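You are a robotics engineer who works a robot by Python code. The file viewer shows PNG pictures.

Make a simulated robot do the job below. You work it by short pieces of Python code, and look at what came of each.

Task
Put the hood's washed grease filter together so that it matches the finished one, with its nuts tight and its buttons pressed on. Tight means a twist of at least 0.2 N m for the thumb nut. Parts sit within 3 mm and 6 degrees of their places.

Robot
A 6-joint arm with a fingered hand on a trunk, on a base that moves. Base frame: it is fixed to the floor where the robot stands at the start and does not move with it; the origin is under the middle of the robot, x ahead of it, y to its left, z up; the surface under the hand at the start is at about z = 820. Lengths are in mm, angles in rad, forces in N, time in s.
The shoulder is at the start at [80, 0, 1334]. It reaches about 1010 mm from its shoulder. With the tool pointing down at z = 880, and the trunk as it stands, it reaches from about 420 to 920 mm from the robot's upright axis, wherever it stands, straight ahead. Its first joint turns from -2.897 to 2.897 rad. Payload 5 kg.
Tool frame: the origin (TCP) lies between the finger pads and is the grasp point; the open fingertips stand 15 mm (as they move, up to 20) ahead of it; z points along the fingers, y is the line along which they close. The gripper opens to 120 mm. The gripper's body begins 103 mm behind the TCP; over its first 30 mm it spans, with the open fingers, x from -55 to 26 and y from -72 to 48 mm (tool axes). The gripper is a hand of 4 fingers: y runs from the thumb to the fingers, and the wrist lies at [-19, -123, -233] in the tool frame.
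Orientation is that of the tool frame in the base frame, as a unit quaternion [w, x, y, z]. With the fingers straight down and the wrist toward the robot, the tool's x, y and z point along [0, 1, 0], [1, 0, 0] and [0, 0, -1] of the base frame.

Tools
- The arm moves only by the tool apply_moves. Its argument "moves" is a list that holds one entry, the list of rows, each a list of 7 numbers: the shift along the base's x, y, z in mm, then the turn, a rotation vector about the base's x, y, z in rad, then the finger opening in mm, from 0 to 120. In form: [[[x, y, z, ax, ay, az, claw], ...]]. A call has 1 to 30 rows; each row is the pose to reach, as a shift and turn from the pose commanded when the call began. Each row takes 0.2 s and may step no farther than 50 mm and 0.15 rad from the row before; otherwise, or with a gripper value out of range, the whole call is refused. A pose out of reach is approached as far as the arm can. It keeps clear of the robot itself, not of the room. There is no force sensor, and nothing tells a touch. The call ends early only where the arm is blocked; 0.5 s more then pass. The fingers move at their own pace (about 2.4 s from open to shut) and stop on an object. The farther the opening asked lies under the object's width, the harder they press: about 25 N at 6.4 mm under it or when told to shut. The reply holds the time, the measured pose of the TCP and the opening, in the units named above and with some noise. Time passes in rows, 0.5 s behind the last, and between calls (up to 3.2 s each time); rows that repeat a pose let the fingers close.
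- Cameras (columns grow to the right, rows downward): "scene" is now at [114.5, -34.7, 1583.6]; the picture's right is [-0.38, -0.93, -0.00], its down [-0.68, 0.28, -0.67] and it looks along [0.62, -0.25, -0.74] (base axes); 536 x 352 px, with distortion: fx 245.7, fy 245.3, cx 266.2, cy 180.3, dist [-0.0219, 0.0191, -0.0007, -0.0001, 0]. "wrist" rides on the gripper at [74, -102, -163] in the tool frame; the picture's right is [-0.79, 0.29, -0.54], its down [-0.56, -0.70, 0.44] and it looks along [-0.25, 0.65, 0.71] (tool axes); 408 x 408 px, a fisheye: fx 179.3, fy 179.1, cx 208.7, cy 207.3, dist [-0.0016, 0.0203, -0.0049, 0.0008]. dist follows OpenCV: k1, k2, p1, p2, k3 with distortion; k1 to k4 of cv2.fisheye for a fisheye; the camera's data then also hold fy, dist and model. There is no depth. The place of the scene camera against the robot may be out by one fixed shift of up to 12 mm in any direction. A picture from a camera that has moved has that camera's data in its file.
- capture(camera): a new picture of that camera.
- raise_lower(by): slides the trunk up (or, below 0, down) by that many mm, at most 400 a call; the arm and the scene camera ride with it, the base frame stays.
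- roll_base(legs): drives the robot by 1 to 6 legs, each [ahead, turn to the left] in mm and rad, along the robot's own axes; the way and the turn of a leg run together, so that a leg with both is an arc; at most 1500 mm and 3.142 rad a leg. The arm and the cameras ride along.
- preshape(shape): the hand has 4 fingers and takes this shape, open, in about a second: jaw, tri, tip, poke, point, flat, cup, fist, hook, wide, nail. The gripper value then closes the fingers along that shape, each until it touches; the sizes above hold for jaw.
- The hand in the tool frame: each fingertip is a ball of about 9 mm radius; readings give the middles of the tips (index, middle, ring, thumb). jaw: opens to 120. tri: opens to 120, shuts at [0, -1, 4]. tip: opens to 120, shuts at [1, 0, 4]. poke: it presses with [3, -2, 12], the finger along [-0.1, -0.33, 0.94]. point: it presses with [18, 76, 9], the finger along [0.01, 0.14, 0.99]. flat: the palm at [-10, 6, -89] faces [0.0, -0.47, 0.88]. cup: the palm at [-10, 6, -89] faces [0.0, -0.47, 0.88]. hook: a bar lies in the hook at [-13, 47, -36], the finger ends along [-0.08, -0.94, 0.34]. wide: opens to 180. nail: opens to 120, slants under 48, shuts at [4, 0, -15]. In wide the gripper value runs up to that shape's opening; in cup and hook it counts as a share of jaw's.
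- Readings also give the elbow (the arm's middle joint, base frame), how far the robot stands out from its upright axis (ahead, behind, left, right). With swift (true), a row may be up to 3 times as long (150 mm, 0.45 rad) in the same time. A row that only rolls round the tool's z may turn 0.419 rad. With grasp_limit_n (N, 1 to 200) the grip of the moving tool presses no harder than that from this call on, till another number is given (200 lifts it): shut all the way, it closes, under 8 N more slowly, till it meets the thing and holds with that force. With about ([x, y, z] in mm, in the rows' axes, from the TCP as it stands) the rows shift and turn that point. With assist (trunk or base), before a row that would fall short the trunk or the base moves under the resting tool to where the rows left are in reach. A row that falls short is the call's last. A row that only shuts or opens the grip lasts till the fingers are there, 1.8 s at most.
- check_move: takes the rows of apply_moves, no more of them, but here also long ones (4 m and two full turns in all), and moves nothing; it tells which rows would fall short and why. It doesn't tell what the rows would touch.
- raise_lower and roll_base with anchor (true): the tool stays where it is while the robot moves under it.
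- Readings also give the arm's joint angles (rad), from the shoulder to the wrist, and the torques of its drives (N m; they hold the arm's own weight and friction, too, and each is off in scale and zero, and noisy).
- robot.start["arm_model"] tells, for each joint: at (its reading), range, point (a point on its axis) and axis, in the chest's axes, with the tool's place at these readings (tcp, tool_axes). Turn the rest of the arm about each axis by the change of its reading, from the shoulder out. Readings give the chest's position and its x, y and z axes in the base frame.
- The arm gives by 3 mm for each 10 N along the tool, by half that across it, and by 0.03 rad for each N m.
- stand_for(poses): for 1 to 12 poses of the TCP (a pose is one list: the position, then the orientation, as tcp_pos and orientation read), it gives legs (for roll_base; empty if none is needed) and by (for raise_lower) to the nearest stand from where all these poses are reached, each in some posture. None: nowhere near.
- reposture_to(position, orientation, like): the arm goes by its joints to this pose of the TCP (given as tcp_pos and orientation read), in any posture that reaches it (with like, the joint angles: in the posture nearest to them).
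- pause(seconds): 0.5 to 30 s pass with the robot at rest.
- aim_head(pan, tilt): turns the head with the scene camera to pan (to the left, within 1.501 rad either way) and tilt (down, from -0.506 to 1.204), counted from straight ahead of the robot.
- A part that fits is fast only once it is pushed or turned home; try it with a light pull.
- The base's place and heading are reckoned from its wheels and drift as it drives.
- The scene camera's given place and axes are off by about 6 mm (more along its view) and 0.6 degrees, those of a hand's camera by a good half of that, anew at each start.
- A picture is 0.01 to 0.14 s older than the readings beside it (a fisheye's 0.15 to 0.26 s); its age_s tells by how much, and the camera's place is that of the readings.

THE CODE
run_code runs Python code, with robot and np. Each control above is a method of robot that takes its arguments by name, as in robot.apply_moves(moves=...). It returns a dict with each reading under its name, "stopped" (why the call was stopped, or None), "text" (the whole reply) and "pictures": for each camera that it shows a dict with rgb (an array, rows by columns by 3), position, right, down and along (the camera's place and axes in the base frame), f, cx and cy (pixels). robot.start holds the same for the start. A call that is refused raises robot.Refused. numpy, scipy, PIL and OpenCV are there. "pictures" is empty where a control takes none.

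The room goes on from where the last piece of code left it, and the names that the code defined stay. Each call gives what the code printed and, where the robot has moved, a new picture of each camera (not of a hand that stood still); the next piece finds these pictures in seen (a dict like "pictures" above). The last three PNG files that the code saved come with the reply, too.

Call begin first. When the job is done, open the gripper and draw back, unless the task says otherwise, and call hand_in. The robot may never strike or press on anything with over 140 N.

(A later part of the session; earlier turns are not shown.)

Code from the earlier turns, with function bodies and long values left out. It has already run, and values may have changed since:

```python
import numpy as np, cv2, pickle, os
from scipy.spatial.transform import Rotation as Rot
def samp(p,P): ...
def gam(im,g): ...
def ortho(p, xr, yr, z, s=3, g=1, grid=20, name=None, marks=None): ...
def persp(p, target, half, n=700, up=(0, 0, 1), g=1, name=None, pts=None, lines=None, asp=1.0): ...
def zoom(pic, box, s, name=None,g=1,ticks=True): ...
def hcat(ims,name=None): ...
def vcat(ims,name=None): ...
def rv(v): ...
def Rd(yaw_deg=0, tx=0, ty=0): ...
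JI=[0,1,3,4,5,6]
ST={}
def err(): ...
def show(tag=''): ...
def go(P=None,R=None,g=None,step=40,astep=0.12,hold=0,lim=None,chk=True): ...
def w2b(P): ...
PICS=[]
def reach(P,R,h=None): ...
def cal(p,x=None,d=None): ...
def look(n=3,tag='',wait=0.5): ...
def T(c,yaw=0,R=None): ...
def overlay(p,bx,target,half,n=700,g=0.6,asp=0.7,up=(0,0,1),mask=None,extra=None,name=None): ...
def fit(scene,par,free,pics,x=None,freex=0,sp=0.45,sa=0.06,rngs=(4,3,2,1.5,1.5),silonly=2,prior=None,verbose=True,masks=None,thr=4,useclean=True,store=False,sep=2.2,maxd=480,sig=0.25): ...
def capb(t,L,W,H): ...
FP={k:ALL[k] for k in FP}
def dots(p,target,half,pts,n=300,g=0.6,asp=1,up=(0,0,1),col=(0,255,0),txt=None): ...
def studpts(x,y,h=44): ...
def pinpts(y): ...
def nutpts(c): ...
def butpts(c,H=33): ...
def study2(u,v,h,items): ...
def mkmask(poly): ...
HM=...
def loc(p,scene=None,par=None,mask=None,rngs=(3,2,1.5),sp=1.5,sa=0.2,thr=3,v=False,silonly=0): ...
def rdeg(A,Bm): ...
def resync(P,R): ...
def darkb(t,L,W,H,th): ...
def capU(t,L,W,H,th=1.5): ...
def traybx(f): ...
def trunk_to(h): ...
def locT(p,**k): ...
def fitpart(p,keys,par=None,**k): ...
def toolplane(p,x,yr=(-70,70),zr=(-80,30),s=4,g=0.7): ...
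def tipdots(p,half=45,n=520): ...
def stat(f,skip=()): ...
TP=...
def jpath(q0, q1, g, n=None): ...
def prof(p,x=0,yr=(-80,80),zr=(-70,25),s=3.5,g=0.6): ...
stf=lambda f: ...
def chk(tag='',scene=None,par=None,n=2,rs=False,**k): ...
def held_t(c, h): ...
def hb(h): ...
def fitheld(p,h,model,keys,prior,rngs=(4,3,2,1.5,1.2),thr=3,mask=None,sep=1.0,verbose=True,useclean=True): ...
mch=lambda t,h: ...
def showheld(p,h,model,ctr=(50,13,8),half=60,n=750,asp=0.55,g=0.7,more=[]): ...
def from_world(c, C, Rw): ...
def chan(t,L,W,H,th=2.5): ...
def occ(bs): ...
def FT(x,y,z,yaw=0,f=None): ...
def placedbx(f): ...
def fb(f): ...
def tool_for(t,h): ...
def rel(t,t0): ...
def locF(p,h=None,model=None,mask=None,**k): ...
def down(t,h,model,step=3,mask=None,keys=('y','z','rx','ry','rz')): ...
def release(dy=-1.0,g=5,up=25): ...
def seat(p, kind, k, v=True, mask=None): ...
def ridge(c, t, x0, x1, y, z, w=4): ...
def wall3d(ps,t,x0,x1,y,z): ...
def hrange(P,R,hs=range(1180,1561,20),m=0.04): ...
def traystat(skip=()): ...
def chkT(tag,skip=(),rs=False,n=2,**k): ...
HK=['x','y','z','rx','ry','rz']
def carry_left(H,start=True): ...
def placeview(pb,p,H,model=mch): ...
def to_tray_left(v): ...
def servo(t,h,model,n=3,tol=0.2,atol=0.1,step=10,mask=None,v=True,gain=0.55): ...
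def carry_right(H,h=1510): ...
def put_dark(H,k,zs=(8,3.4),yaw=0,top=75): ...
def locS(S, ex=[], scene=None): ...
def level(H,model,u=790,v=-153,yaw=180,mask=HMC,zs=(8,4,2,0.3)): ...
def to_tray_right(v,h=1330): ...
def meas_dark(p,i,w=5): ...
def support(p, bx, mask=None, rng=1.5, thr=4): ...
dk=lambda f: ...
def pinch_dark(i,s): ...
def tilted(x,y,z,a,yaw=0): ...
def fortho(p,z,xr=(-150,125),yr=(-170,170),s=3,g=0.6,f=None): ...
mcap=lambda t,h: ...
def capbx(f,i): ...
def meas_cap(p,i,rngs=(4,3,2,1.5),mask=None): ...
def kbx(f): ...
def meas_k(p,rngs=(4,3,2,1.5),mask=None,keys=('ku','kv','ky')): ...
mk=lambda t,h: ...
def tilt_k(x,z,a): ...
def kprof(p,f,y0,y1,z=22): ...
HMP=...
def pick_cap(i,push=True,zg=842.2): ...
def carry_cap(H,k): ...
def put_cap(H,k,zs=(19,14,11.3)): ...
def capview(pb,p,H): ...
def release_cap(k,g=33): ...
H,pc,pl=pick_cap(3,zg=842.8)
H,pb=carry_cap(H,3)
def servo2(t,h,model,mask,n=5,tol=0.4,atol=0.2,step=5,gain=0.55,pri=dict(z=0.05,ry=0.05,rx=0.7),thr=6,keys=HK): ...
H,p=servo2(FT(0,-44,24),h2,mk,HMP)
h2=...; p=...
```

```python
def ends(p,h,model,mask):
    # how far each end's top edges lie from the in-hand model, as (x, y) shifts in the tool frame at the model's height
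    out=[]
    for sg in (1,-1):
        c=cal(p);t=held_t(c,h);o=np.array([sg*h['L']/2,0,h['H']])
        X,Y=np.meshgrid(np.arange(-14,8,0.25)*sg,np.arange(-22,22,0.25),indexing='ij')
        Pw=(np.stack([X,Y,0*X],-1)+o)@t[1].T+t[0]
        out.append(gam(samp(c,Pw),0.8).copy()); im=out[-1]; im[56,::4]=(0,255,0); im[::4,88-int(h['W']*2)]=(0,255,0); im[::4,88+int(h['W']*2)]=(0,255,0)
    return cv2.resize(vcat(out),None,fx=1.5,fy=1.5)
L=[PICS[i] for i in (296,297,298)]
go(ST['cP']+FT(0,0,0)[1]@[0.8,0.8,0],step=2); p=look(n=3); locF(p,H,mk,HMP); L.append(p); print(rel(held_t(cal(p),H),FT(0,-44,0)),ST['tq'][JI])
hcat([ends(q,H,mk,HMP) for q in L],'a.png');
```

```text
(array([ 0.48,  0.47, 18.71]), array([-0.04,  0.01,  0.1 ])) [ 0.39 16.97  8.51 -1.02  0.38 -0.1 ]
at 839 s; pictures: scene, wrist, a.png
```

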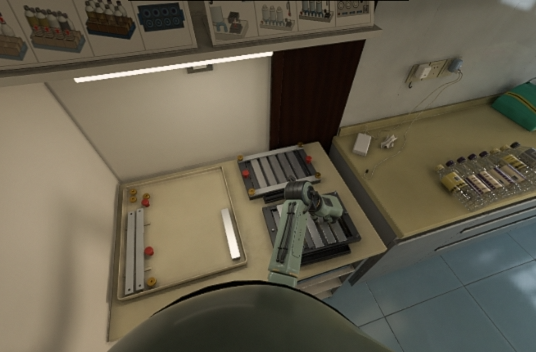

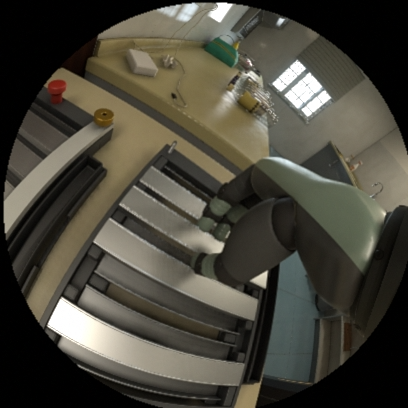

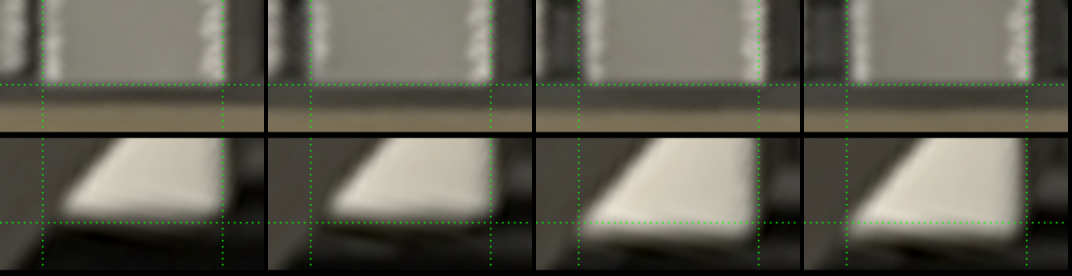

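```python
go(ST['cP']+FT(0,0,0)[1]@[-0.2,-0.3,0.8],g=32,hold=2); p=look(n=2); print(ST['gap'],ST['tq'][JI],err())
a,b,bx=release_cap(3,g=35.5)
hcat([fortho(q,24.2,xr=(-120,120),yr=(-130,60),s=2.4) for q in (a,b)],'a.png');
```

```text
33.8 [ 0.09 15.5   7.04 -0.49 -0.11 -0.15] (array([-0.88, -1.34,  0.27]), array([-0.15,  0.24,  0.07]))
c 3 {'px': 0.64, 'py': -1.93, 'pz': 0.08, 'pyaw': 0.29, 'prx': -8.7, 'pry': -0.49}
at 849 s; pictures: scene, wrist, a.png
```

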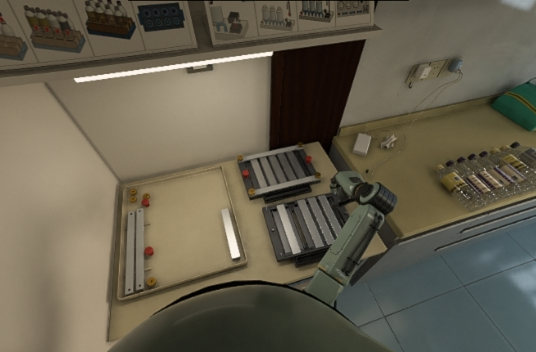

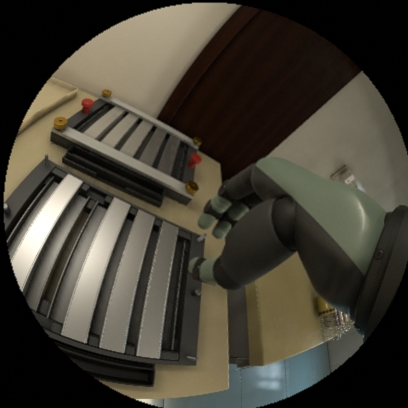

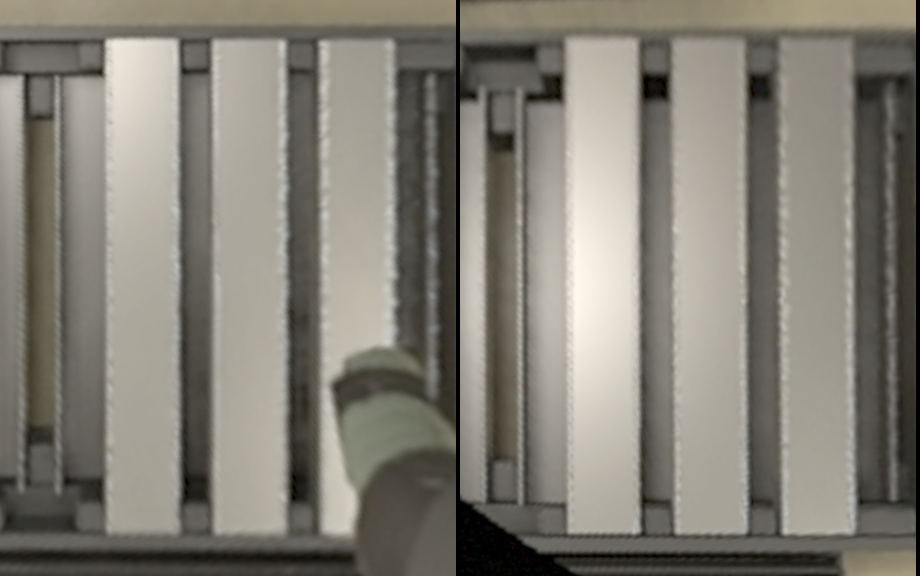

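```python
t0=T([0,0,0],0)
print(wall3d([PICS[i] for i in (13,14,19,61,62,101,119,134,149,169,283)],t0,780,840,-99,840))
for i in (13,61,62,119,149,283):
    c=cal(PICS[i]); print(i,c['position'],ridge(c,t0,780,840,-99,840,w=7))
hcat([persp(cal(PICS[i]),(700,-90,835),40,n=380,g=0.8) for i in (13,61,119,149)],'a.png');
```

```text
(np.float64(-98.19), np.float64(844.52), [0.1, 0.1, 0.1, -0.1, -0.7, 0.5])
13 [ 720.33   -7.41 1120.52] None
61 [ 677.78   19.19 1001.89] None
62 [ 848.14   59.68 1000.81] None
119 [ 857.64  -15.43 1037.18] (np.float64(-99.99999999999987), np.float64(16.5853552728165))
149 [ 711.35 -302.18 1048.13] None
283 [ 754.27  -46.91 1054.66] (np.float64(-99.79999999999987), np.float64(15.109149678416003))
at 849 s; pictures: a.png
```

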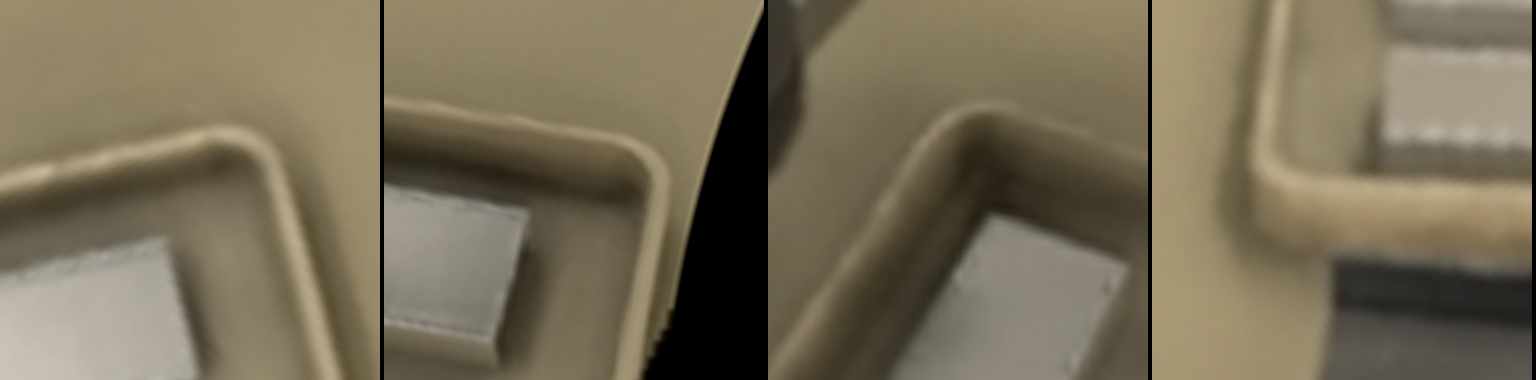

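```python
go((830,-150,930),Rd(10),g=35); go((840,-20,905),Rd(60))
u,v=TP['cu4'],TP['cv4']
go((u+15,v+70,895),Rd(90)); p=chkT('view',('c4',),rs=True); assert meas_cap(p,4)>0.6
u,v=TP['cu4'],TP['cv4'];Rg=Rd(90+TP['cy4'],-1.5)
go((u,v+7,880),Rg,step=20); go((u,v+7,864),Rg,step=8); p=chkT('864',('c4',),rs=True); assert support(p,capbx(TP,4))>0.6
go((u,v+7,855),Rg,step=5); go((u,v+7,852.8),Rg,step=3); p=chkT('852.8',('c4',))
go((u,v+10,851.8),Rg,step=1.5); go((u,v+14,850),Rg,step=2); go((u,v+30,850),Rg,step=3); go((u,v+26,851),Rg,step=3); go((u,v+26,880),Rg,step=8)
p=chkT('pushed',('c4',),rs=True); TP['cv4']+=25; meas_cap(p,4,(6,5,4,3,2))
overlay(cal(p),capbx(TP,4),(u,v,835),150,n=700,up=(0,1,0),g=0.8,asp=0.6,name='a.png');
```

```text
view 303 at [826.4    4.76 894.46] vis-cmd [ 0.73  0.07 -0.54] [ 0.28 -0.24  0.1 ] tq [18.59  7.09] gap 36.2
cap 4 [811.37, -65.0, -0.48] support 1.0
864 304 at [810.68 -58.01 864.16] vis-cmd [-0.68 -0.01  0.16] [-0.19  0.06 -0.13] tq [18.86  7.62] gap 36.2
852.8 305 at [811.57 -58.07 853.39] vis-cmd [ 0.21 -0.07  0.59] [-0.24 -0.03 -0.19] tq [17.95  6.57] gap 36.2
pushed 306 at [812.19 -39.32 879.83] vis-cmd [ 0.83 -0.32 -0.17] [-0.17 -0.02 -0.15] tq [18.95  6.81] gap 36.3
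cap 4 [811.14, -41.76, -0.79] support 0.98
at 866 s; pictures: scene, wrist, a.png
```

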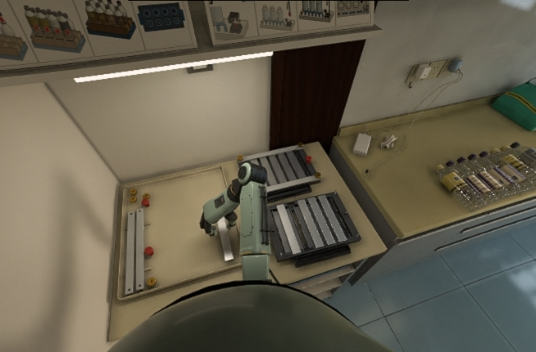

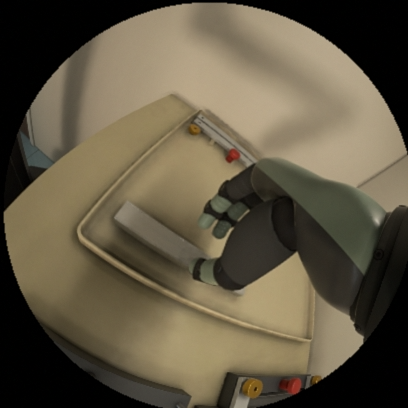

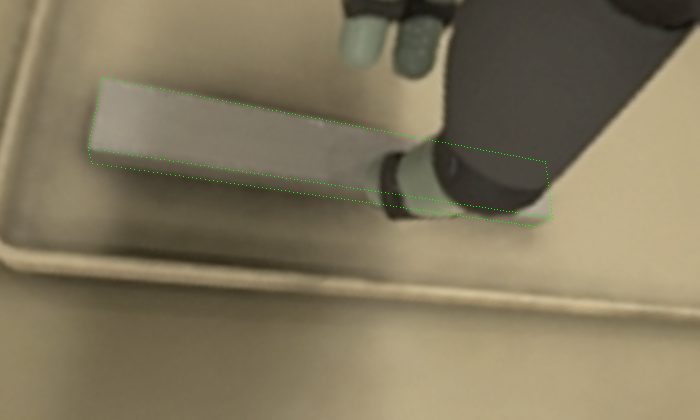

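```python
import inspect
H,pc,pl=pick_cap(4,push=False,zg=842.8)
print(H); show()
```

```text
view 307 at [826.07  28.01 895.17] vis-cmd [-0.07 -0.23  0.17] [ 0.43  0.22 -0.04] tq [18.73  7.25] gap 36.3
cap 4 [811.33, -42.03, -1.16] support 0.98
864 308 at [811.4  -41.25 864.53] vis-cmd [0.07 0.78 0.53] [-0.23 -0.07  0.24] tq [18.04  7.36] gap 36.3
845 309 at [811.68 -42.03 844.83] vis-cmd [ 0.35  0.01 -0.17] [-0.2  -0.08  0.25] tq [18.17  6.96] gap 36.3
low 310 at [811.31 -42.07 842.5 ] vis-cmd [-0.01 -0.04 -0.46] [-0.18 -0.08  0.31] tq [17.86  7.3 ] gap 36.3
closed 311 at [811.25 -41.98 842.82] vis-cmd [-0.08  0.06 -0.15] [-0.15 -0.05  0.26] tq [18.38  7.3 ] gap 24.9
x=-0.06(0.20) y=-1.72(0.18) z=16.25(0.19) rx=1.04(0.38) ry=0.04(0.10) rz=-0.50(0.11)
311 85 0.13 [ 0.  0.  0. -0.  0. -0.]
D rms [0. 0. 0. 0. 0. 0.] med 0.13064184139969345
x=-0.50(0.22) y=-2.10(0.22) z=16.29(0.19) rx=2.20(0.59) ry=0.04(0.10) rz=-1.29(0.10)
312 61 0.10 [-0.  0.  0.  0.  0. -0.]
D rms [0. 0. 0. 0. 0. 0.] med 0.0959163324507136
{'x': np.float64(-0.4963226579245896), 'y': np.float64(-2.0968944737907194), 'z': np.float64(16.29200438185635), 'rx': np.float64(2.1986080622608593), 'ry': np.float64(0.04012922122243353), 'rz': np.float64(-1.2860681501094318), 'L': 205.8, 'W': 30, 'H': 13.8}
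 P [810.32 -42.08 906.5 ] err [-1.01 -0.04 -1.47] [-0.22 -0.08  0.4 ] gap 24.7 q [ 0.25  0.31  1.59  0.71 -1.98 -1.55] el [ 505.  -85. 1066.]
at 879 s; pictures: scene, wrist, a.png
```

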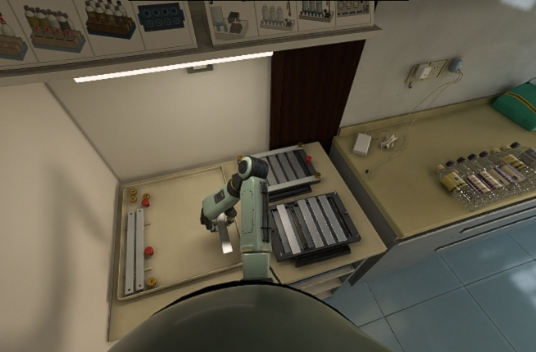

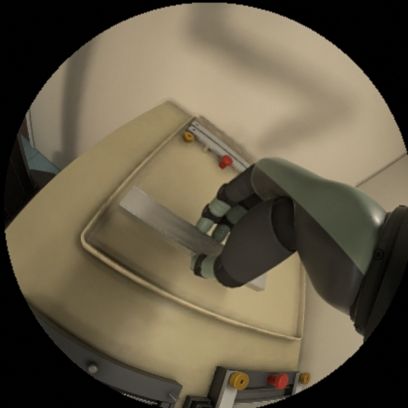

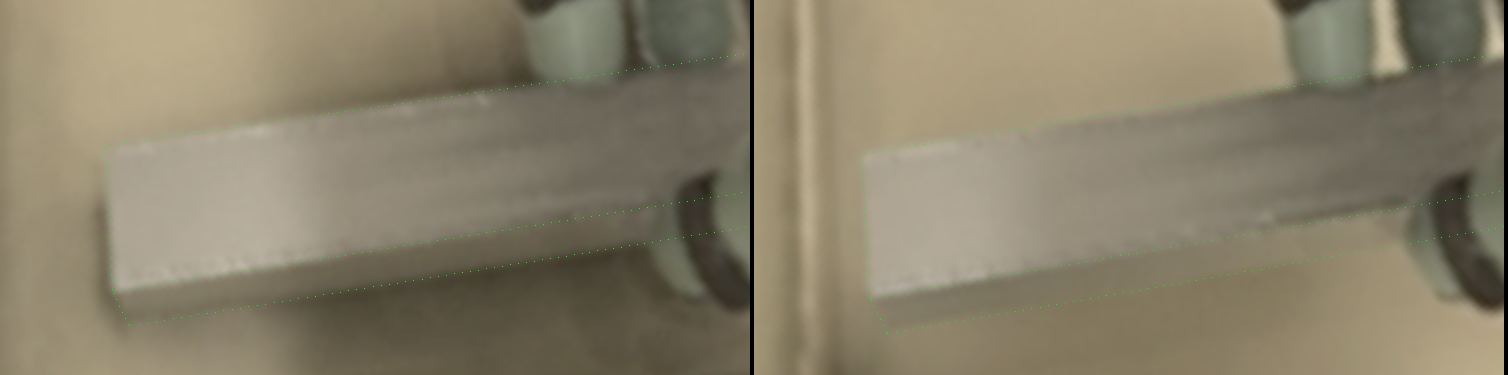

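```python
H,pb=carry_cap(H,1)
p=servo(FT(0,44,40),H,mk,n=1,mask=HMP,step=15)
H,p=servo2(FT(0,44,27),H,mk,HMP)
show()
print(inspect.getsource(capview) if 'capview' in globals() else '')
hcat([showheld(p,H,mk,ctr=(55,0,10),half=70,asp=0.6),showheld(pb,H,mk,ctr=(55,0,10),half=70,asp=0.6)],'a.png')
```

```text
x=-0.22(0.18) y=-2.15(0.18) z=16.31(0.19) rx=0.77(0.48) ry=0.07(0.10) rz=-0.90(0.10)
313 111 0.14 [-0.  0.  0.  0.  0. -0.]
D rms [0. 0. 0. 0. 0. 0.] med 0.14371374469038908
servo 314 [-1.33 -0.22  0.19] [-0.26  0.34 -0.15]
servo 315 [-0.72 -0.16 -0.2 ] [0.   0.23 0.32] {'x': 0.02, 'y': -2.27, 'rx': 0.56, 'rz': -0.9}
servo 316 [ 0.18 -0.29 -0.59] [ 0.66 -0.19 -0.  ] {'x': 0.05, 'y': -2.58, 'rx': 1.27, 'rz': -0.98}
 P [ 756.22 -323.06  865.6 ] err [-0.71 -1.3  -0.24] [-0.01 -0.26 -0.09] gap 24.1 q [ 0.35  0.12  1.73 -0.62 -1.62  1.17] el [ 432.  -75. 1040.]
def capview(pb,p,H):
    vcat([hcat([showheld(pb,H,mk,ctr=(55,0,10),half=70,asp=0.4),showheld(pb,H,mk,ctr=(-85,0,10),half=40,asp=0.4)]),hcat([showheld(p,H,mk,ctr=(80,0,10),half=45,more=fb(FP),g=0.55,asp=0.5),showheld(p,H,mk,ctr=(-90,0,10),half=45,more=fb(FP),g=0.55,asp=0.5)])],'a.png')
at 891 s; pictures: scene, wrist, a.png
```

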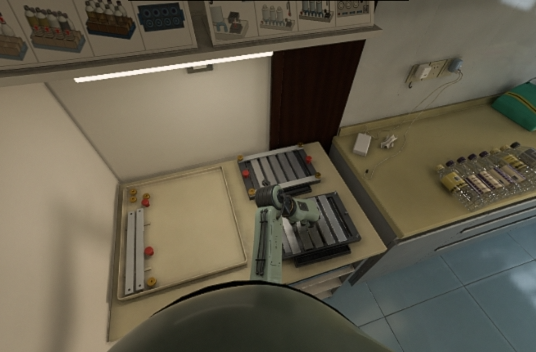

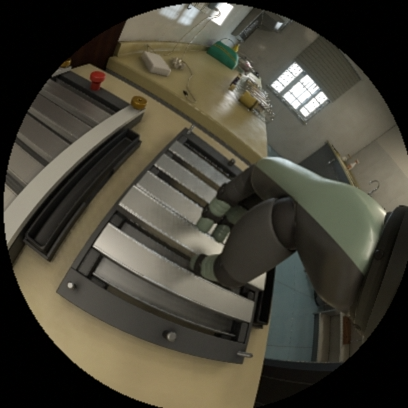

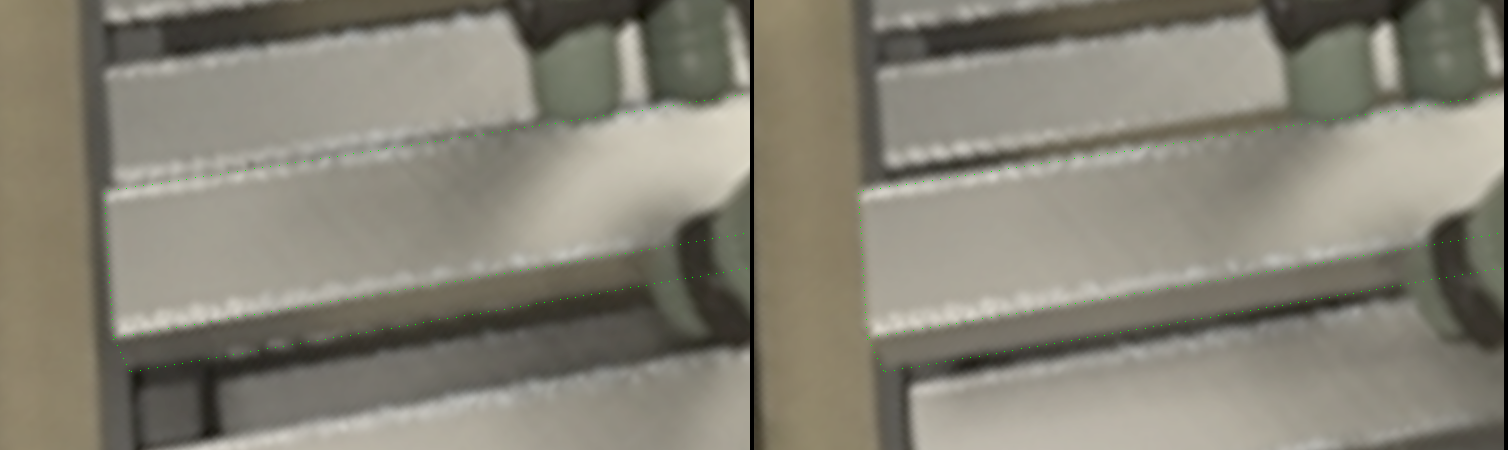

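```python
H,p=servo2(FT(0,44,24),H,mk,HMP,n=3)
p=down(FT(0,44,21),H,mk,mask=HMP)
p=down(FT(0,44,19.7),H,mk,mask=HMP)
h2=fitheld(p,H,mk,HK,dict(z=0.1,ry=0.1,rx=1),mask=HMP,rngs=(2,1.5,1.2),verbose=False,thr=6)
print({a:round(float(h2[a]-H[a]),2) for a in HK}, rel(held_t(cal(p),h2),FT(0,44,19.7)))
capview(pb,p,H)
```

```text
servo 317 [ 0.54  0.17 -0.09] [ 0.    0.   -1.21] {'x': 0.18, 'y': -2.46, 'rx': 1.13, 'rz': 0.24}
servo 318 [-0.46 -0.03 -0.9 ] [-0.66  0.07 -0.3 ] {'x': 0.15, 'y': -2.18, 'rx': 0.48, 'rz': 0.34}
servo 319 [-0.1 -0.2  0.3] [-0.93 -0.13  1.14] {'x': -0.21, 'y': -2.28, 'rx': -0.31, 'rz': -0.62}
down 320 [-0.15 -0.32  0.14] [-0.04 -0.07 -0.03] [ 0.9  14.47  8.27 -1.24  0.54 -0.04] 23.6
down 321 [-0.01 -0.26 -0.1 ] [-0.07  0.05 -0.02] [ 0.73 15.15  8.43 -1.29  0.46 -0.13] 22.8
{'x': -0.34, 'y': -0.23, 'z': -0.01, 'rx': 0.62, 'ry': -0.02, 'rz': -0.73} (array([-0.36, -0.03, -0.08]), array([0.56, 0.07, 0.71]))
at 896 s; pictures: scene, wrist, a.png
```

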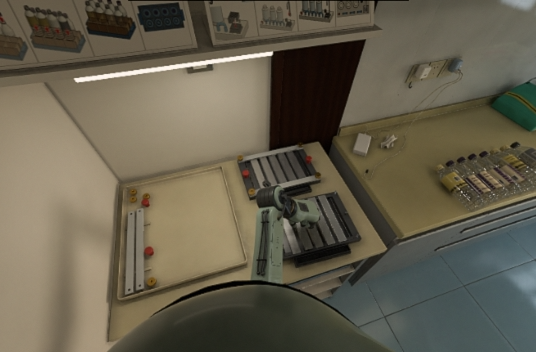

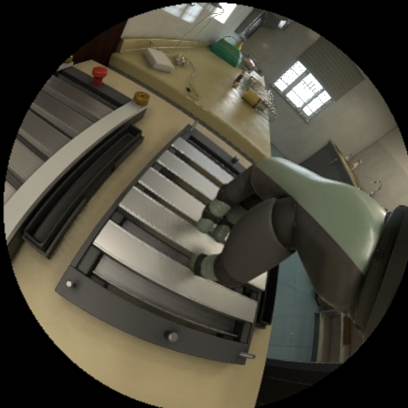

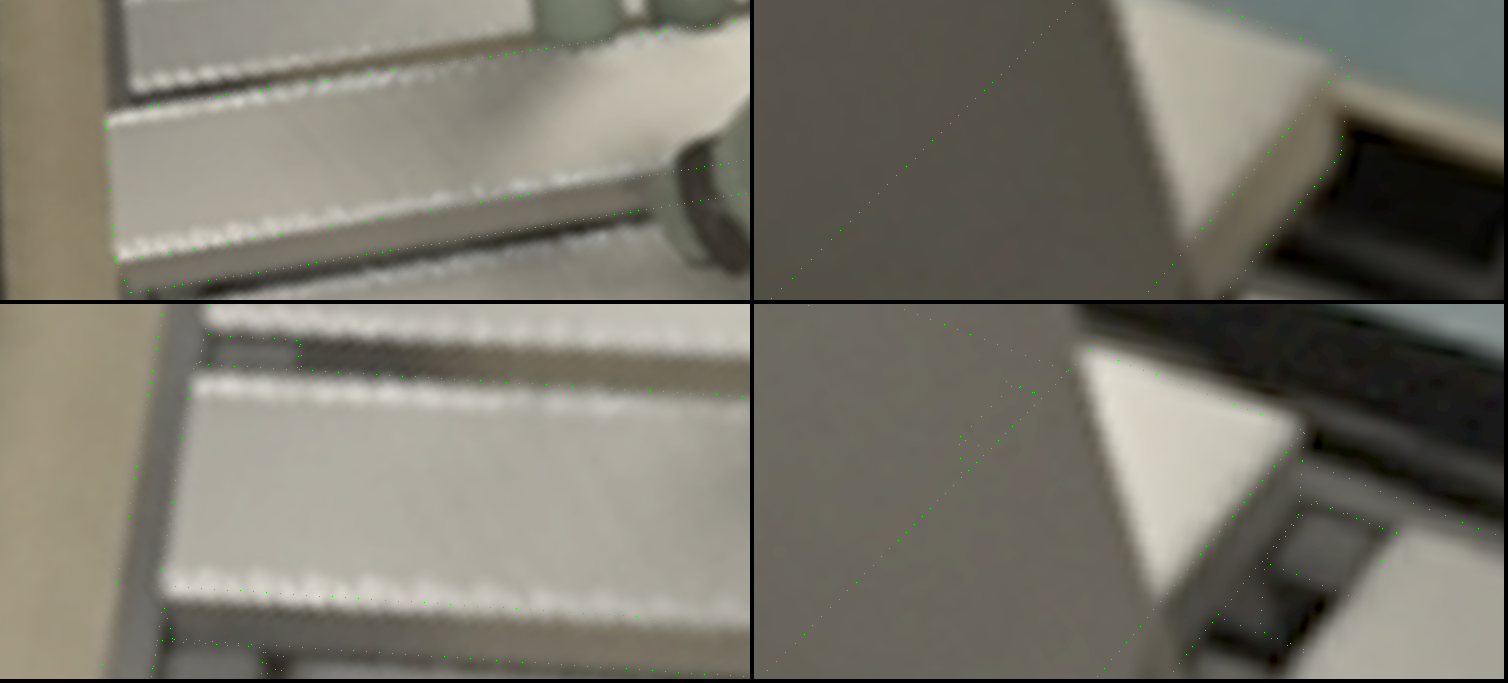

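```python
go(ST['cP']+[0,0,0.6],g=32,hold=2,step=3); p1=look(n=2)
a,b,s=release_cap(1,g=35.5)
print(s)
vcat([fortho(a,24.2,(-125,125),(-170,170),2.6,0.7),fortho(b,24.2,(-125,125),(-170,170),2.6,0.7)],'a.png')
```

```text
-5.84,   1.95]), array([-72.68,   5.84,  11.43]), 'all'), (array([ 754.76, -363.59,  822.5 ]), array([[ 1.  ,  0.05,  0.  ],
       [-0.05,  1.  , -0.  ],
       [-0.  ,  0.  ,  1.  ]]), array([-91.26,  38.15,   1.95]), array([-72.68,  49.84,  11.43]), 'all'), (array([ 754.76, -363.59,  822.5 ]), array([[ 1.  ,  0.05,  0.  ],
       [-0.05,  1.  , -0.  ],
       [-0.  ,  0.  ,  1.  ]]), array([-91.26,  82.15,   1.95]), array([-72.68,  93.84,  11.43]), 'all'), (array([ 754.76, -363.59,  822.5 ]), array([[ 1.  ,  0.05,  0.  ],
       [-0.05,  1.  , -0.  ],
       [-0.  ,  0.  ,  1.  ]]), array([-104.25,  -71.92,   10.04]), array([-91.72, -60.07,  21.72]), 'all'), (array([ 754.76, -363.59,  822.5 ]), array([[ 1.  ,  0.05,  0.  ],
       [-0.05,  1.  , -0.  ],
       [-0.  ,  0.  ,  1.  ]]), array([-104.25,  -27.92,   10.04]), array([-91.72, -16.07,  21.72]), 'all'), (array([ 754.76, -363.59,  822.5 ]), array([[ 1.  ,  0.05,  0.  ],
       [-0.05,  1.  , -0.  ],
       [-0.  ,  0.  ,  1.  ]]), array([-104.25,   16.07,   10.04]), array([-91.72,  27.92,  21.72]), 'all'), (array([ 754.76, -363.59,  822.5 ]), array([[ 1.  ,  0.05,  0.  ],
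       [-0.05,  1.  , -0.  ],
       [-0.  ,  0.  ,  1.  ]]), array([-104.25,   60.07,   10.04]), array([-91.72,  71.92,  21.72]), 'all'), (array([ 754.76, -363.59,  822.5 ]), array([[ 1.  ,  0.05,  0.  ],
       [-0.05,  1.  , -0.  ],
       [-0.  ,  0.  ,  1.  ]]), array([-91.26, 126.15,   1.95]), array([-72.68, 132.37,  11.43]), 'all'), (array([ 754.76, -363.59,  822.5 ]), array([[ 1.  ,  0.05,  0.  ],
       [-0.05,  1.  , -0.  ],
       [-0.  ,  0.  ,  1.  ]]), array([-104.25,  104.07,   10.04]), array([-91.72, 132.37,  21.72]), 'all'), (array([ 754.76, -363.59,  822.5 ]), array([[ 1.  ,  0.05,  0.  ],
       [-0.05,  1.  , -0.  ],
       [-0.  ,  0.  ,  1.  ]]), array([ -91.26, -132.37,    1.95]), array([ -72.68, -126.15,   11.43]), 'all'), (array([ 754.76, -363.59,  822.5 ]), array([[ 1.  ,  0.05,  0.  ],
       [-0.05,  1.  , -0.  ],
       [-0.  ,  0.  ,  1.  ]]), array([-104.25, -132.37,   10.04]), array([ -91.72, -104.07,   21.72]), 'all'), (array([ 754.76, -363.59,  822.5 ]), array([[ 1.  ,  0.05,  0.  ],
       [-0.05,  1.  , -0.  ],
       [-0.  ,  0.  ,  1.  ]]), array([-145.17, -104.11,    0.  ]), array([-110.09,  104.11,    1.77]), 'all'), (array([ 754.76, -363.59,  822.5 ]), array([[ 1.  ,  0.05,  0.  ],
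       [-0.05,  1.  , -0.  ],
       [-0.  ,  0.  ,  1.  ]]), array([-145.17,  101.06,    0.  ]), array([-110.09,  104.11,   11.97]), 'all'), (array([ 754.76, -363.59,  822.5 ]), array([[ 1.  ,  0.05,  0.  ],
       [-0.05,  1.  , -0.  ],
       [-0.  ,  0.  ,  1.  ]]), array([-145.17,   30.99,    0.  ]), array([-142.12,  104.11,   11.97]), 'all'), (array([ 754.76, -363.59,  822.5 ]), array([[ 1.  ,  0.05,  0.  ],
       [-0.05,  1.  , -0.  ],
       [-0.  ,  0.  ,  1.  ]]), array([-145.17, -104.11,    0.  ]), array([-110.09, -101.06,   11.97]), 'all'), (array([ 754.76, -363.59,  822.5 ]), array([[ 1.  ,  0.05,  0.  ],
       [-0.05,  1.  , -0.  ],
       [-0.  ,  0.  ,  1.  ]]), array([-145.17, -104.11,    0.  ]), array([-142.12,  -30.99,   11.97]), 'all'), (array([ 748.98, -473.44,  824.5 ]), array([[ 1.  ,  0.05,  0.  ],
       [-0.05,  1.  , -0.  ],
       [-0.  ,  0.  ,  1.  ]]), array([-90. , -12.3,   0. ]), array([90. , 12.3,  2.7]), None), (array([ 748.98, -473.44,  824.5 ]), array([[ 1.  ,  0.05,  0.  ],
       [-0.05,  1.  , -0.  ],
       [-0.  ,  0.  ,  1.  ]]), array([-90., -15.,   0.]), array([ 90. , -12.3,  13.3]), None), (array([ 748.98, -473.44,  824.5 ]), array([[ 1.  ,  0.05,  0.  ],
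       [-0.05,  1.  , -0.  ],
       [-0.  ,  0.  ,  1.  ]]), array([-90. ,  12.3,   0. ]), array([90. , 15. , 13.3]), None), (array([ 751.29, -429.5 ,  824.5 ]), array([[ 1.  ,  0.05,  0.  ],
       [-0.05,  1.  , -0.  ],
       [-0.  ,  0.  ,  1.  ]]), array([-90. , -12.3,   0. ]), array([90. , 12.3,  2.7]), None), (array([ 751.29, -429.5 ,  824.5 ]), array([[ 1.  ,  0.05,  0.  ],
       [-0.05,  1.  , -0.  ],
       [-0.  ,  0.  ,  1.  ]]), array([-90., -15.,   0.]), array([ 90. , -12.3,  13.3]), None), (array([ 751.29, -429.5 ,  824.5 ]), array([[ 1.  ,  0.05,  0.  ],
       [-0.05,  1.  , -0.  ],
       [-0.  ,  0.  ,  1.  ]]), array([-90. ,  12.3,   0. ]), array([90. , 15. , 13.3]), None), (array([ 753.61, -385.56,  824.5 ]), array([[ 1.  ,  0.05,  0.  ],
       [-0.05,  1.  , -0.  ],
       [-0.  ,  0.  ,  1.  ]]), array([-90. , -12.3,   0. ]), array([90. , 12.3,  2.7]), None), (array([ 753.61, -385.56,  824.5 ]), array([[ 1.  ,  0.05,  0.  ],
       [-0.05,  1.  , -0.  ],
       [-0.  ,  0.  ,  1.  ]]), array([-90., -15.,   0.]), array([ 90. , -12.3,  13.3]), None), (array([ 753.61, -385.56,  824.5 ]), array([[ 1.  ,  0.05,  0.  ],
       [-0.05,  1.  , -0.  ],
       [-0.  ,  0.  ,  1.  ]]), array([-90. ,  12.3,   0. ]), array([90. , 15. , 13.3]), None), (array([ 760.55, -253.74,  824.5 ]), array([[ 1.  ,  0.05,  0.  ],
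       [-0.05,  1.  , -0.  ],
       [-0.  ,  0.  ,  1.  ]]), array([-90. , -12.3,   0. ]), array([90. , 12.3,  2.7]), None), (array([ 760.55, -253.74,  824.5 ]), array([[ 1.  ,  0.05,  0.  ],
       [-0.05,  1.  , -0.  ],
       [-0.  ,  0.  ,  1.  ]]), array([-90., -15.,   0.]), array([ 90. , -12.3,  13.3]), None), (array([ 760.55, -253.74,  824.5 ]), array([[ 1.  ,  0.05,  0.  ],
       [-0.05,  1.  , -0.  ],
       [-0.  ,  0.  ,  1.  ]]), array([-90. ,  12.3,   0. ]), array([90. , 15. , 13.3]), None), (array([ 758.23, -297.68,  824.5 ]), array([[ 1.  ,  0.05,  0.  ],
       [-0.05,  1.  , -0.  ],
       [-0.  ,  0.  ,  1.  ]]), array([-90. , -12.3,   0. ]), array([90. , 12.3,  2.7]), None), (array([ 758.23, -297.68,  824.5 ]), array([[ 1.  ,  0.05,  0.  ],
       [-0.05,  1.  , -0.  ],
       [-0.  ,  0.  ,  1.  ]]), array([-90., -15.,   0.]), array([ 90. , -12.3,  13.3]), None), (array([ 758.23, -297.68,  824.5 ]), array([[ 1.  ,  0.05,  0.  ],
       [-0.05,  1.  , -0.  ],
       [-0.  ,  0.  ,  1.  ]]), array([-90. ,  12.3,   0. ]), array([90. , 15. , 13.3]), None), (array([ 755.92, -341.62,  824.5 ]), array([[ 1.  ,  0.05,  0.  ],
       [-0.05,  1.  , -0.  ],
       [-0.  ,  0.  ,  1.  ]]), array([-90. , -12.3,   0. ]), array([90. , 12.3,  2.7]), None), (array([ 755.92, -341.62,  824.5 ]), array([[ 1.  ,  0.05,  0.  ],
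       [-0.05,  1.  , -0.  ],
       [-0.  ,  0.  ,  1.  ]]), array([-90., -15.,   0.]), array([ 90. , -12.3,  13.3]), None), (array([ 755.92, -341.62,  824.5 ]), array([[ 1.  ,  0.05,  0.  ],
       [-0.05,  1.  , -0.  ],
       [-0.  ,  0.  ,  1.  ]]), array([-90. ,  12.3,   0. ]), array([90. , 15. , 13.3]), None), (array([ 750.14, -451.47,  833.  ]), array([[ 1.  ,  0.05,  0.  ],
       [-0.05,  1.  , -0.  ],
       [-0.  ,  0.  ,  1.  ]]), array([-103.,  -15.,    0.]), array([103. ,  15. ,  13.6]), None), (array([ 754.76, -363.59,  833.  ]), array([[ 1.  ,  0.05,  0.  ],
       [-0.05,  1.  , -0.  ],
       [-0.  ,  0.  ,  1.  ]]), array([-103.,  -15.,    0.]), array([103. ,  15. ,  13.6]), None), (array([ 759.39, -275.71,  833.  ]), array([[ 1.  ,  0.05,  0.  ],
       [-0.05,  1.  , -0.  ],
       [-0.  ,  0.  ,  1.  ]]), array([-103.,  -15.,    0.]), array([103. ,  15. ,  13.6]), None), (array([ 752.45, -407.53,  833.  ]), array([[ 1.  ,  0.05,  0.  ],
       [-0.05,  1.  , -0.  ],
       [-0.  ,  0.  ,  1.  ]]), array([-103.,  -15.,    0.]), array([103. ,  15. ,  13.6]), None), (array([ 757.08, -319.65,  833.  ]), array([[ 1.  ,  0.05,  0.  ],
       [-0.05,  1.  , -0.  ],
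       [-0.  ,  0.  ,  1.  ]]), array([-103.,  -15.,    0.]), array([103. ,  15. ,  13.6]), None), (array([ 627.54, -356.89,  824.5 ]), array([[ 0.05, -1.  ,  0.  ],
       [ 1.  ,  0.05,  0.  ],
       [ 0.  ,  0.  ,  1.  ]]), array([-99., -12.,   0.]), array([99., 12., 20.]), None), (array([ 757.03, -321.75,  832.06]), array([[ 1.  ,  0.05,  0.  ],
       [-0.05,  0.99,  0.15],
       [ 0.  , -0.15,  0.99]]), array([-103.,  -15.,    0.]), array([103. ,  15. ,  13.6]), 'all')]
at 907 s; pictures: scene, wrist, a.png
```

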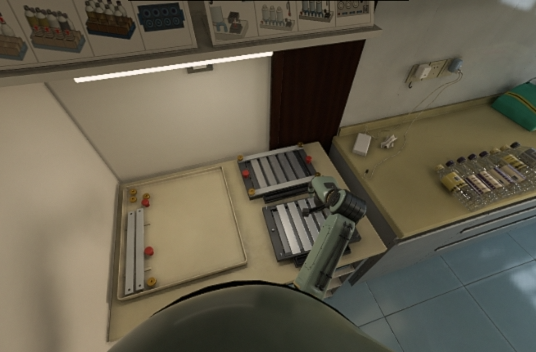

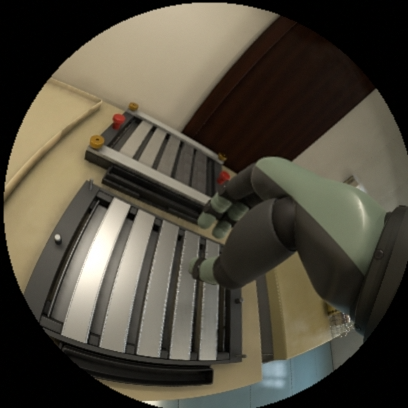

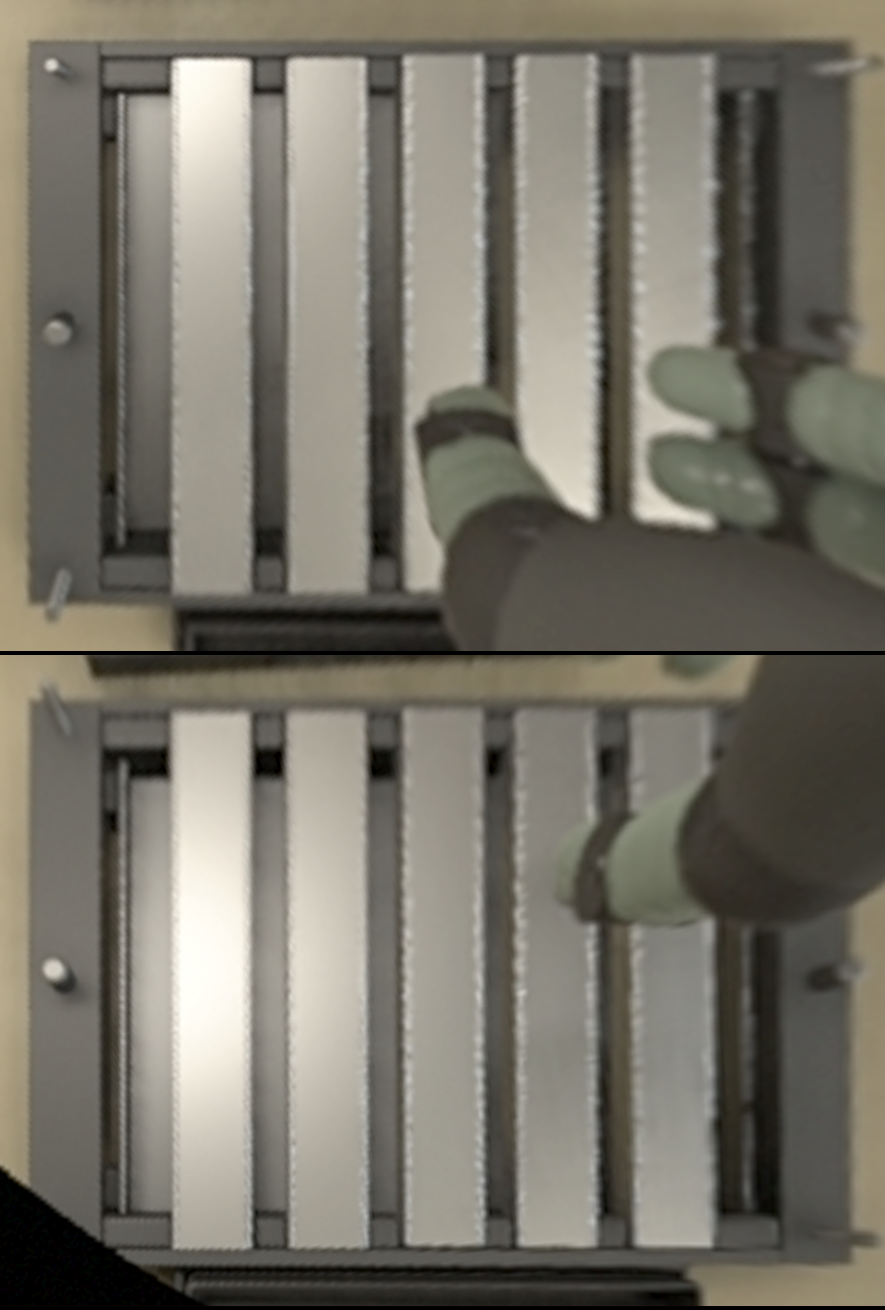

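```python
go((830,-120,950),Rd(0),step=35)
go((860,170,930),Rd(0),step=35); va=chkT('a',(),rs=False)
go((1000,170,915),Rd(20),step=35); vb=chkT('b',(),rs=False)
go((900,190,900),Rd(70),step=35); vc=chkT('c',(),rs=False)
show()
hcat([ortho(cal(p),(675,1160),(190,350),842,2.6,0.8) for p in (va,vb,vc)],'a.png')
```

```text
a 325 at [860.63 168.92 929.5 ] vis-cmd [ 0.63 -1.08 -0.5 ] [ 0.29 -0.2  -0.11] tq [16.08  8.8 ] gap 35.7
b 326 at [999.83 169.2  915.69] vis-cmd [-0.17 -0.8   0.69] [ 0.07  0.1  -0.07] tq [24.3   9.24] gap 35.7
c 327 at [901.02 188.62 900.93] vis-cmd [ 1.02 -1.38  0.93] [ 0.2   0.16 -0.03] tq [22.69  7.86] gap 35.7
 P [899.69 189.4  899.6 ] err [-0.31 -0.6  -0.4 ] [ 0.24  0.21 -0.06] gap 35.7 q [-0.22  0.42  1.41  0.55 -1.47 -0.97] el [ 543.    2. 1087.]
at 916 s; pictures: scene, wrist, a.png
```

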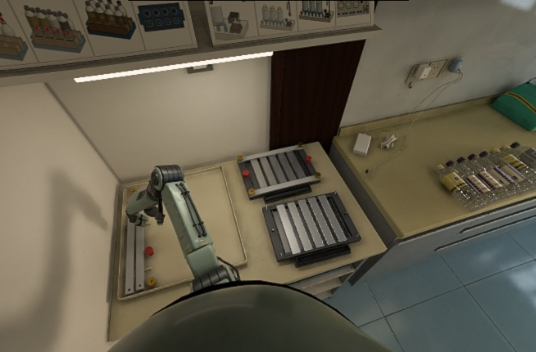

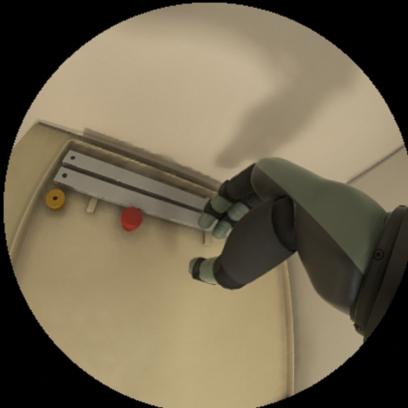

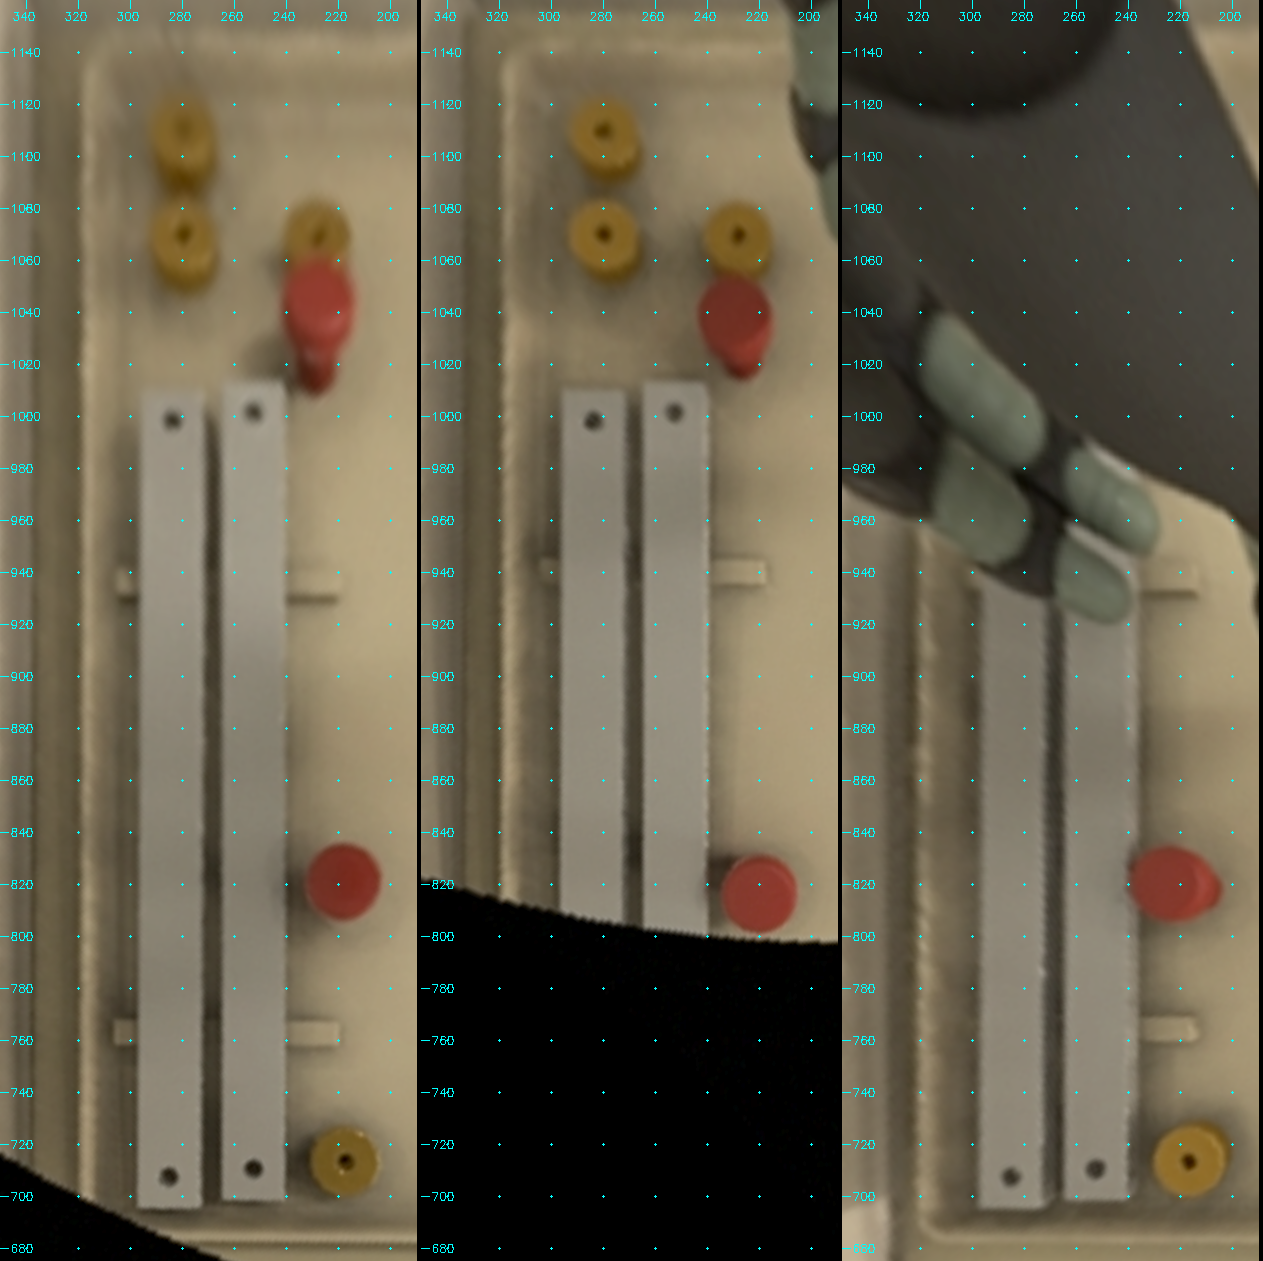

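```python
def barb(f,i):
    return capb((np.array([f[f'bu{i}'],f[f'bv{i}'],f['bz']-f['bT']]),rv([0,0,np.radians(f[f'by{i}'])])),f['bL'],f['bW'],f['bT'])
def meas_bar(ps,ids,rngs=(4,3,2,1.5),mask=None,extra=(),verbose=False,thr=5):
    qs=[]
    for p in ps:
        q=dict(p);c=cal(p);q['bP'],q['bR']=c['P'],c['R'];q.pop('d',None);qs.append(q)
    keys=[k+str(i) for i in ids for k in ('bu','bv','by')]+list(extra)
    f=fit(lambda f:[b for i in ids for b in barb(f,i)],TP,keys,qs,rngs=rngs,silonly=0,thr=thr,sep=1.0,sp=1e-3 if len(ps)==1 else 0.3,sa=1e-4 if len(ps)==1 else 0.04,masks=[HM if mask is None else mask]*len(ps),verbose=verbose)[0]
    TP.update(f)
    for i in ids: print('bar',i,[round(float(TP[k+str(i)]),2) for k in ('bu','bv','by')],'support',[round(support(p,barb(TP,i),mask),2) for p in ps])
meas_bar([va,vb,vc],[0,1],extra=('bL','bW','bz','bT'),verbose=True)
print(reach((862,241,855),Rd(90,-1.5)), reach((862,275,850),Rd(90,-1.5)))
go((862,225,885),Rd(90,-1.5),g=35,step=20); p=chkT('885',('b0','b1'),rs=True)
show(); print(ST['tips'])
print((w2b(ST['tips'])-ST['P'])@ST['R'])
hcat([overlay(cal(p),barb(TP,0)+barb(TP,1),(790,265,842),110,900,g=0.8,asp=0.6)],'a.png')
```

```text
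bu0=852.77(0.32) bv0=284.52(0.36) by0=-0.29(0.04) bu1=855.96(0.30) bv1=252.64(0.27) by1=-0.01(0.04) bL=315.01(0.89) bW=24.24(0.10) bz=841.62(0.76) bT=7.24(0.28)
325 322 0.06 [-0.02  0.    0.04  0.    0.01 -0.01]
326 232 0.10 [ 0.02 -0.07  0.05 -0.    0.    0.  ]
327 264 0.09 [-0.01  0.06 -0.08 -0.01 -0.01  0.01]
D rms [0.02 0.05 0.06 0.   0.01 0.  ] med 0.08029337046461865
bar 0 [852.77, 284.52, -0.29] support [np.float64(1.0), np.float64(0.73), np.float64(0.74)]
bar 1 [855.96, 252.64, -0.01] support [np.float64(1.0), np.float64(1.0), np.float64(0.8)]
e 0.0 q [-0.3   0.46  1.21  0.64 -1.47 -1.29] el [ 553.   16. 1092.] wr [ 881.  112. 1085.] e 0.0 q [-0.36  0.49  1.14  0.64 -1.41 -1.26] el [ 560.   31. 1099.] wr [ 881.  146. 1080.]
885 328 at [861.57 225.51 885.1 ] vis-cmd [-0.43  0.51  0.1 ] [ 0.05  0.1  -0.04] tq [22.79  8.45] gap 35.7
 P [860.35 225.46 883.7 ] err [-1.22 -0.05 -1.4 ] [ 0.06 -0.04 -0.03] gap 35.7 q [-0.27  0.44  1.32  0.65 -1.56 -1.25] el [ 551.    9. 1088.]
[[ 10.9  26.6   4.6]
 [-11.3  26.5   4.9]
 [-32.6  -8.3 -64.8]
 [  0.7 -28.2   4.3]]
[[ 854.16 -222.87  874.03]
 [ 875.84 -227.64  873.62]
 [ 889.25 -268.09  942.22]
 [ 852.57 -278.57  872.76]]
at 918 s; pictures: scene, wrist, a.png
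```

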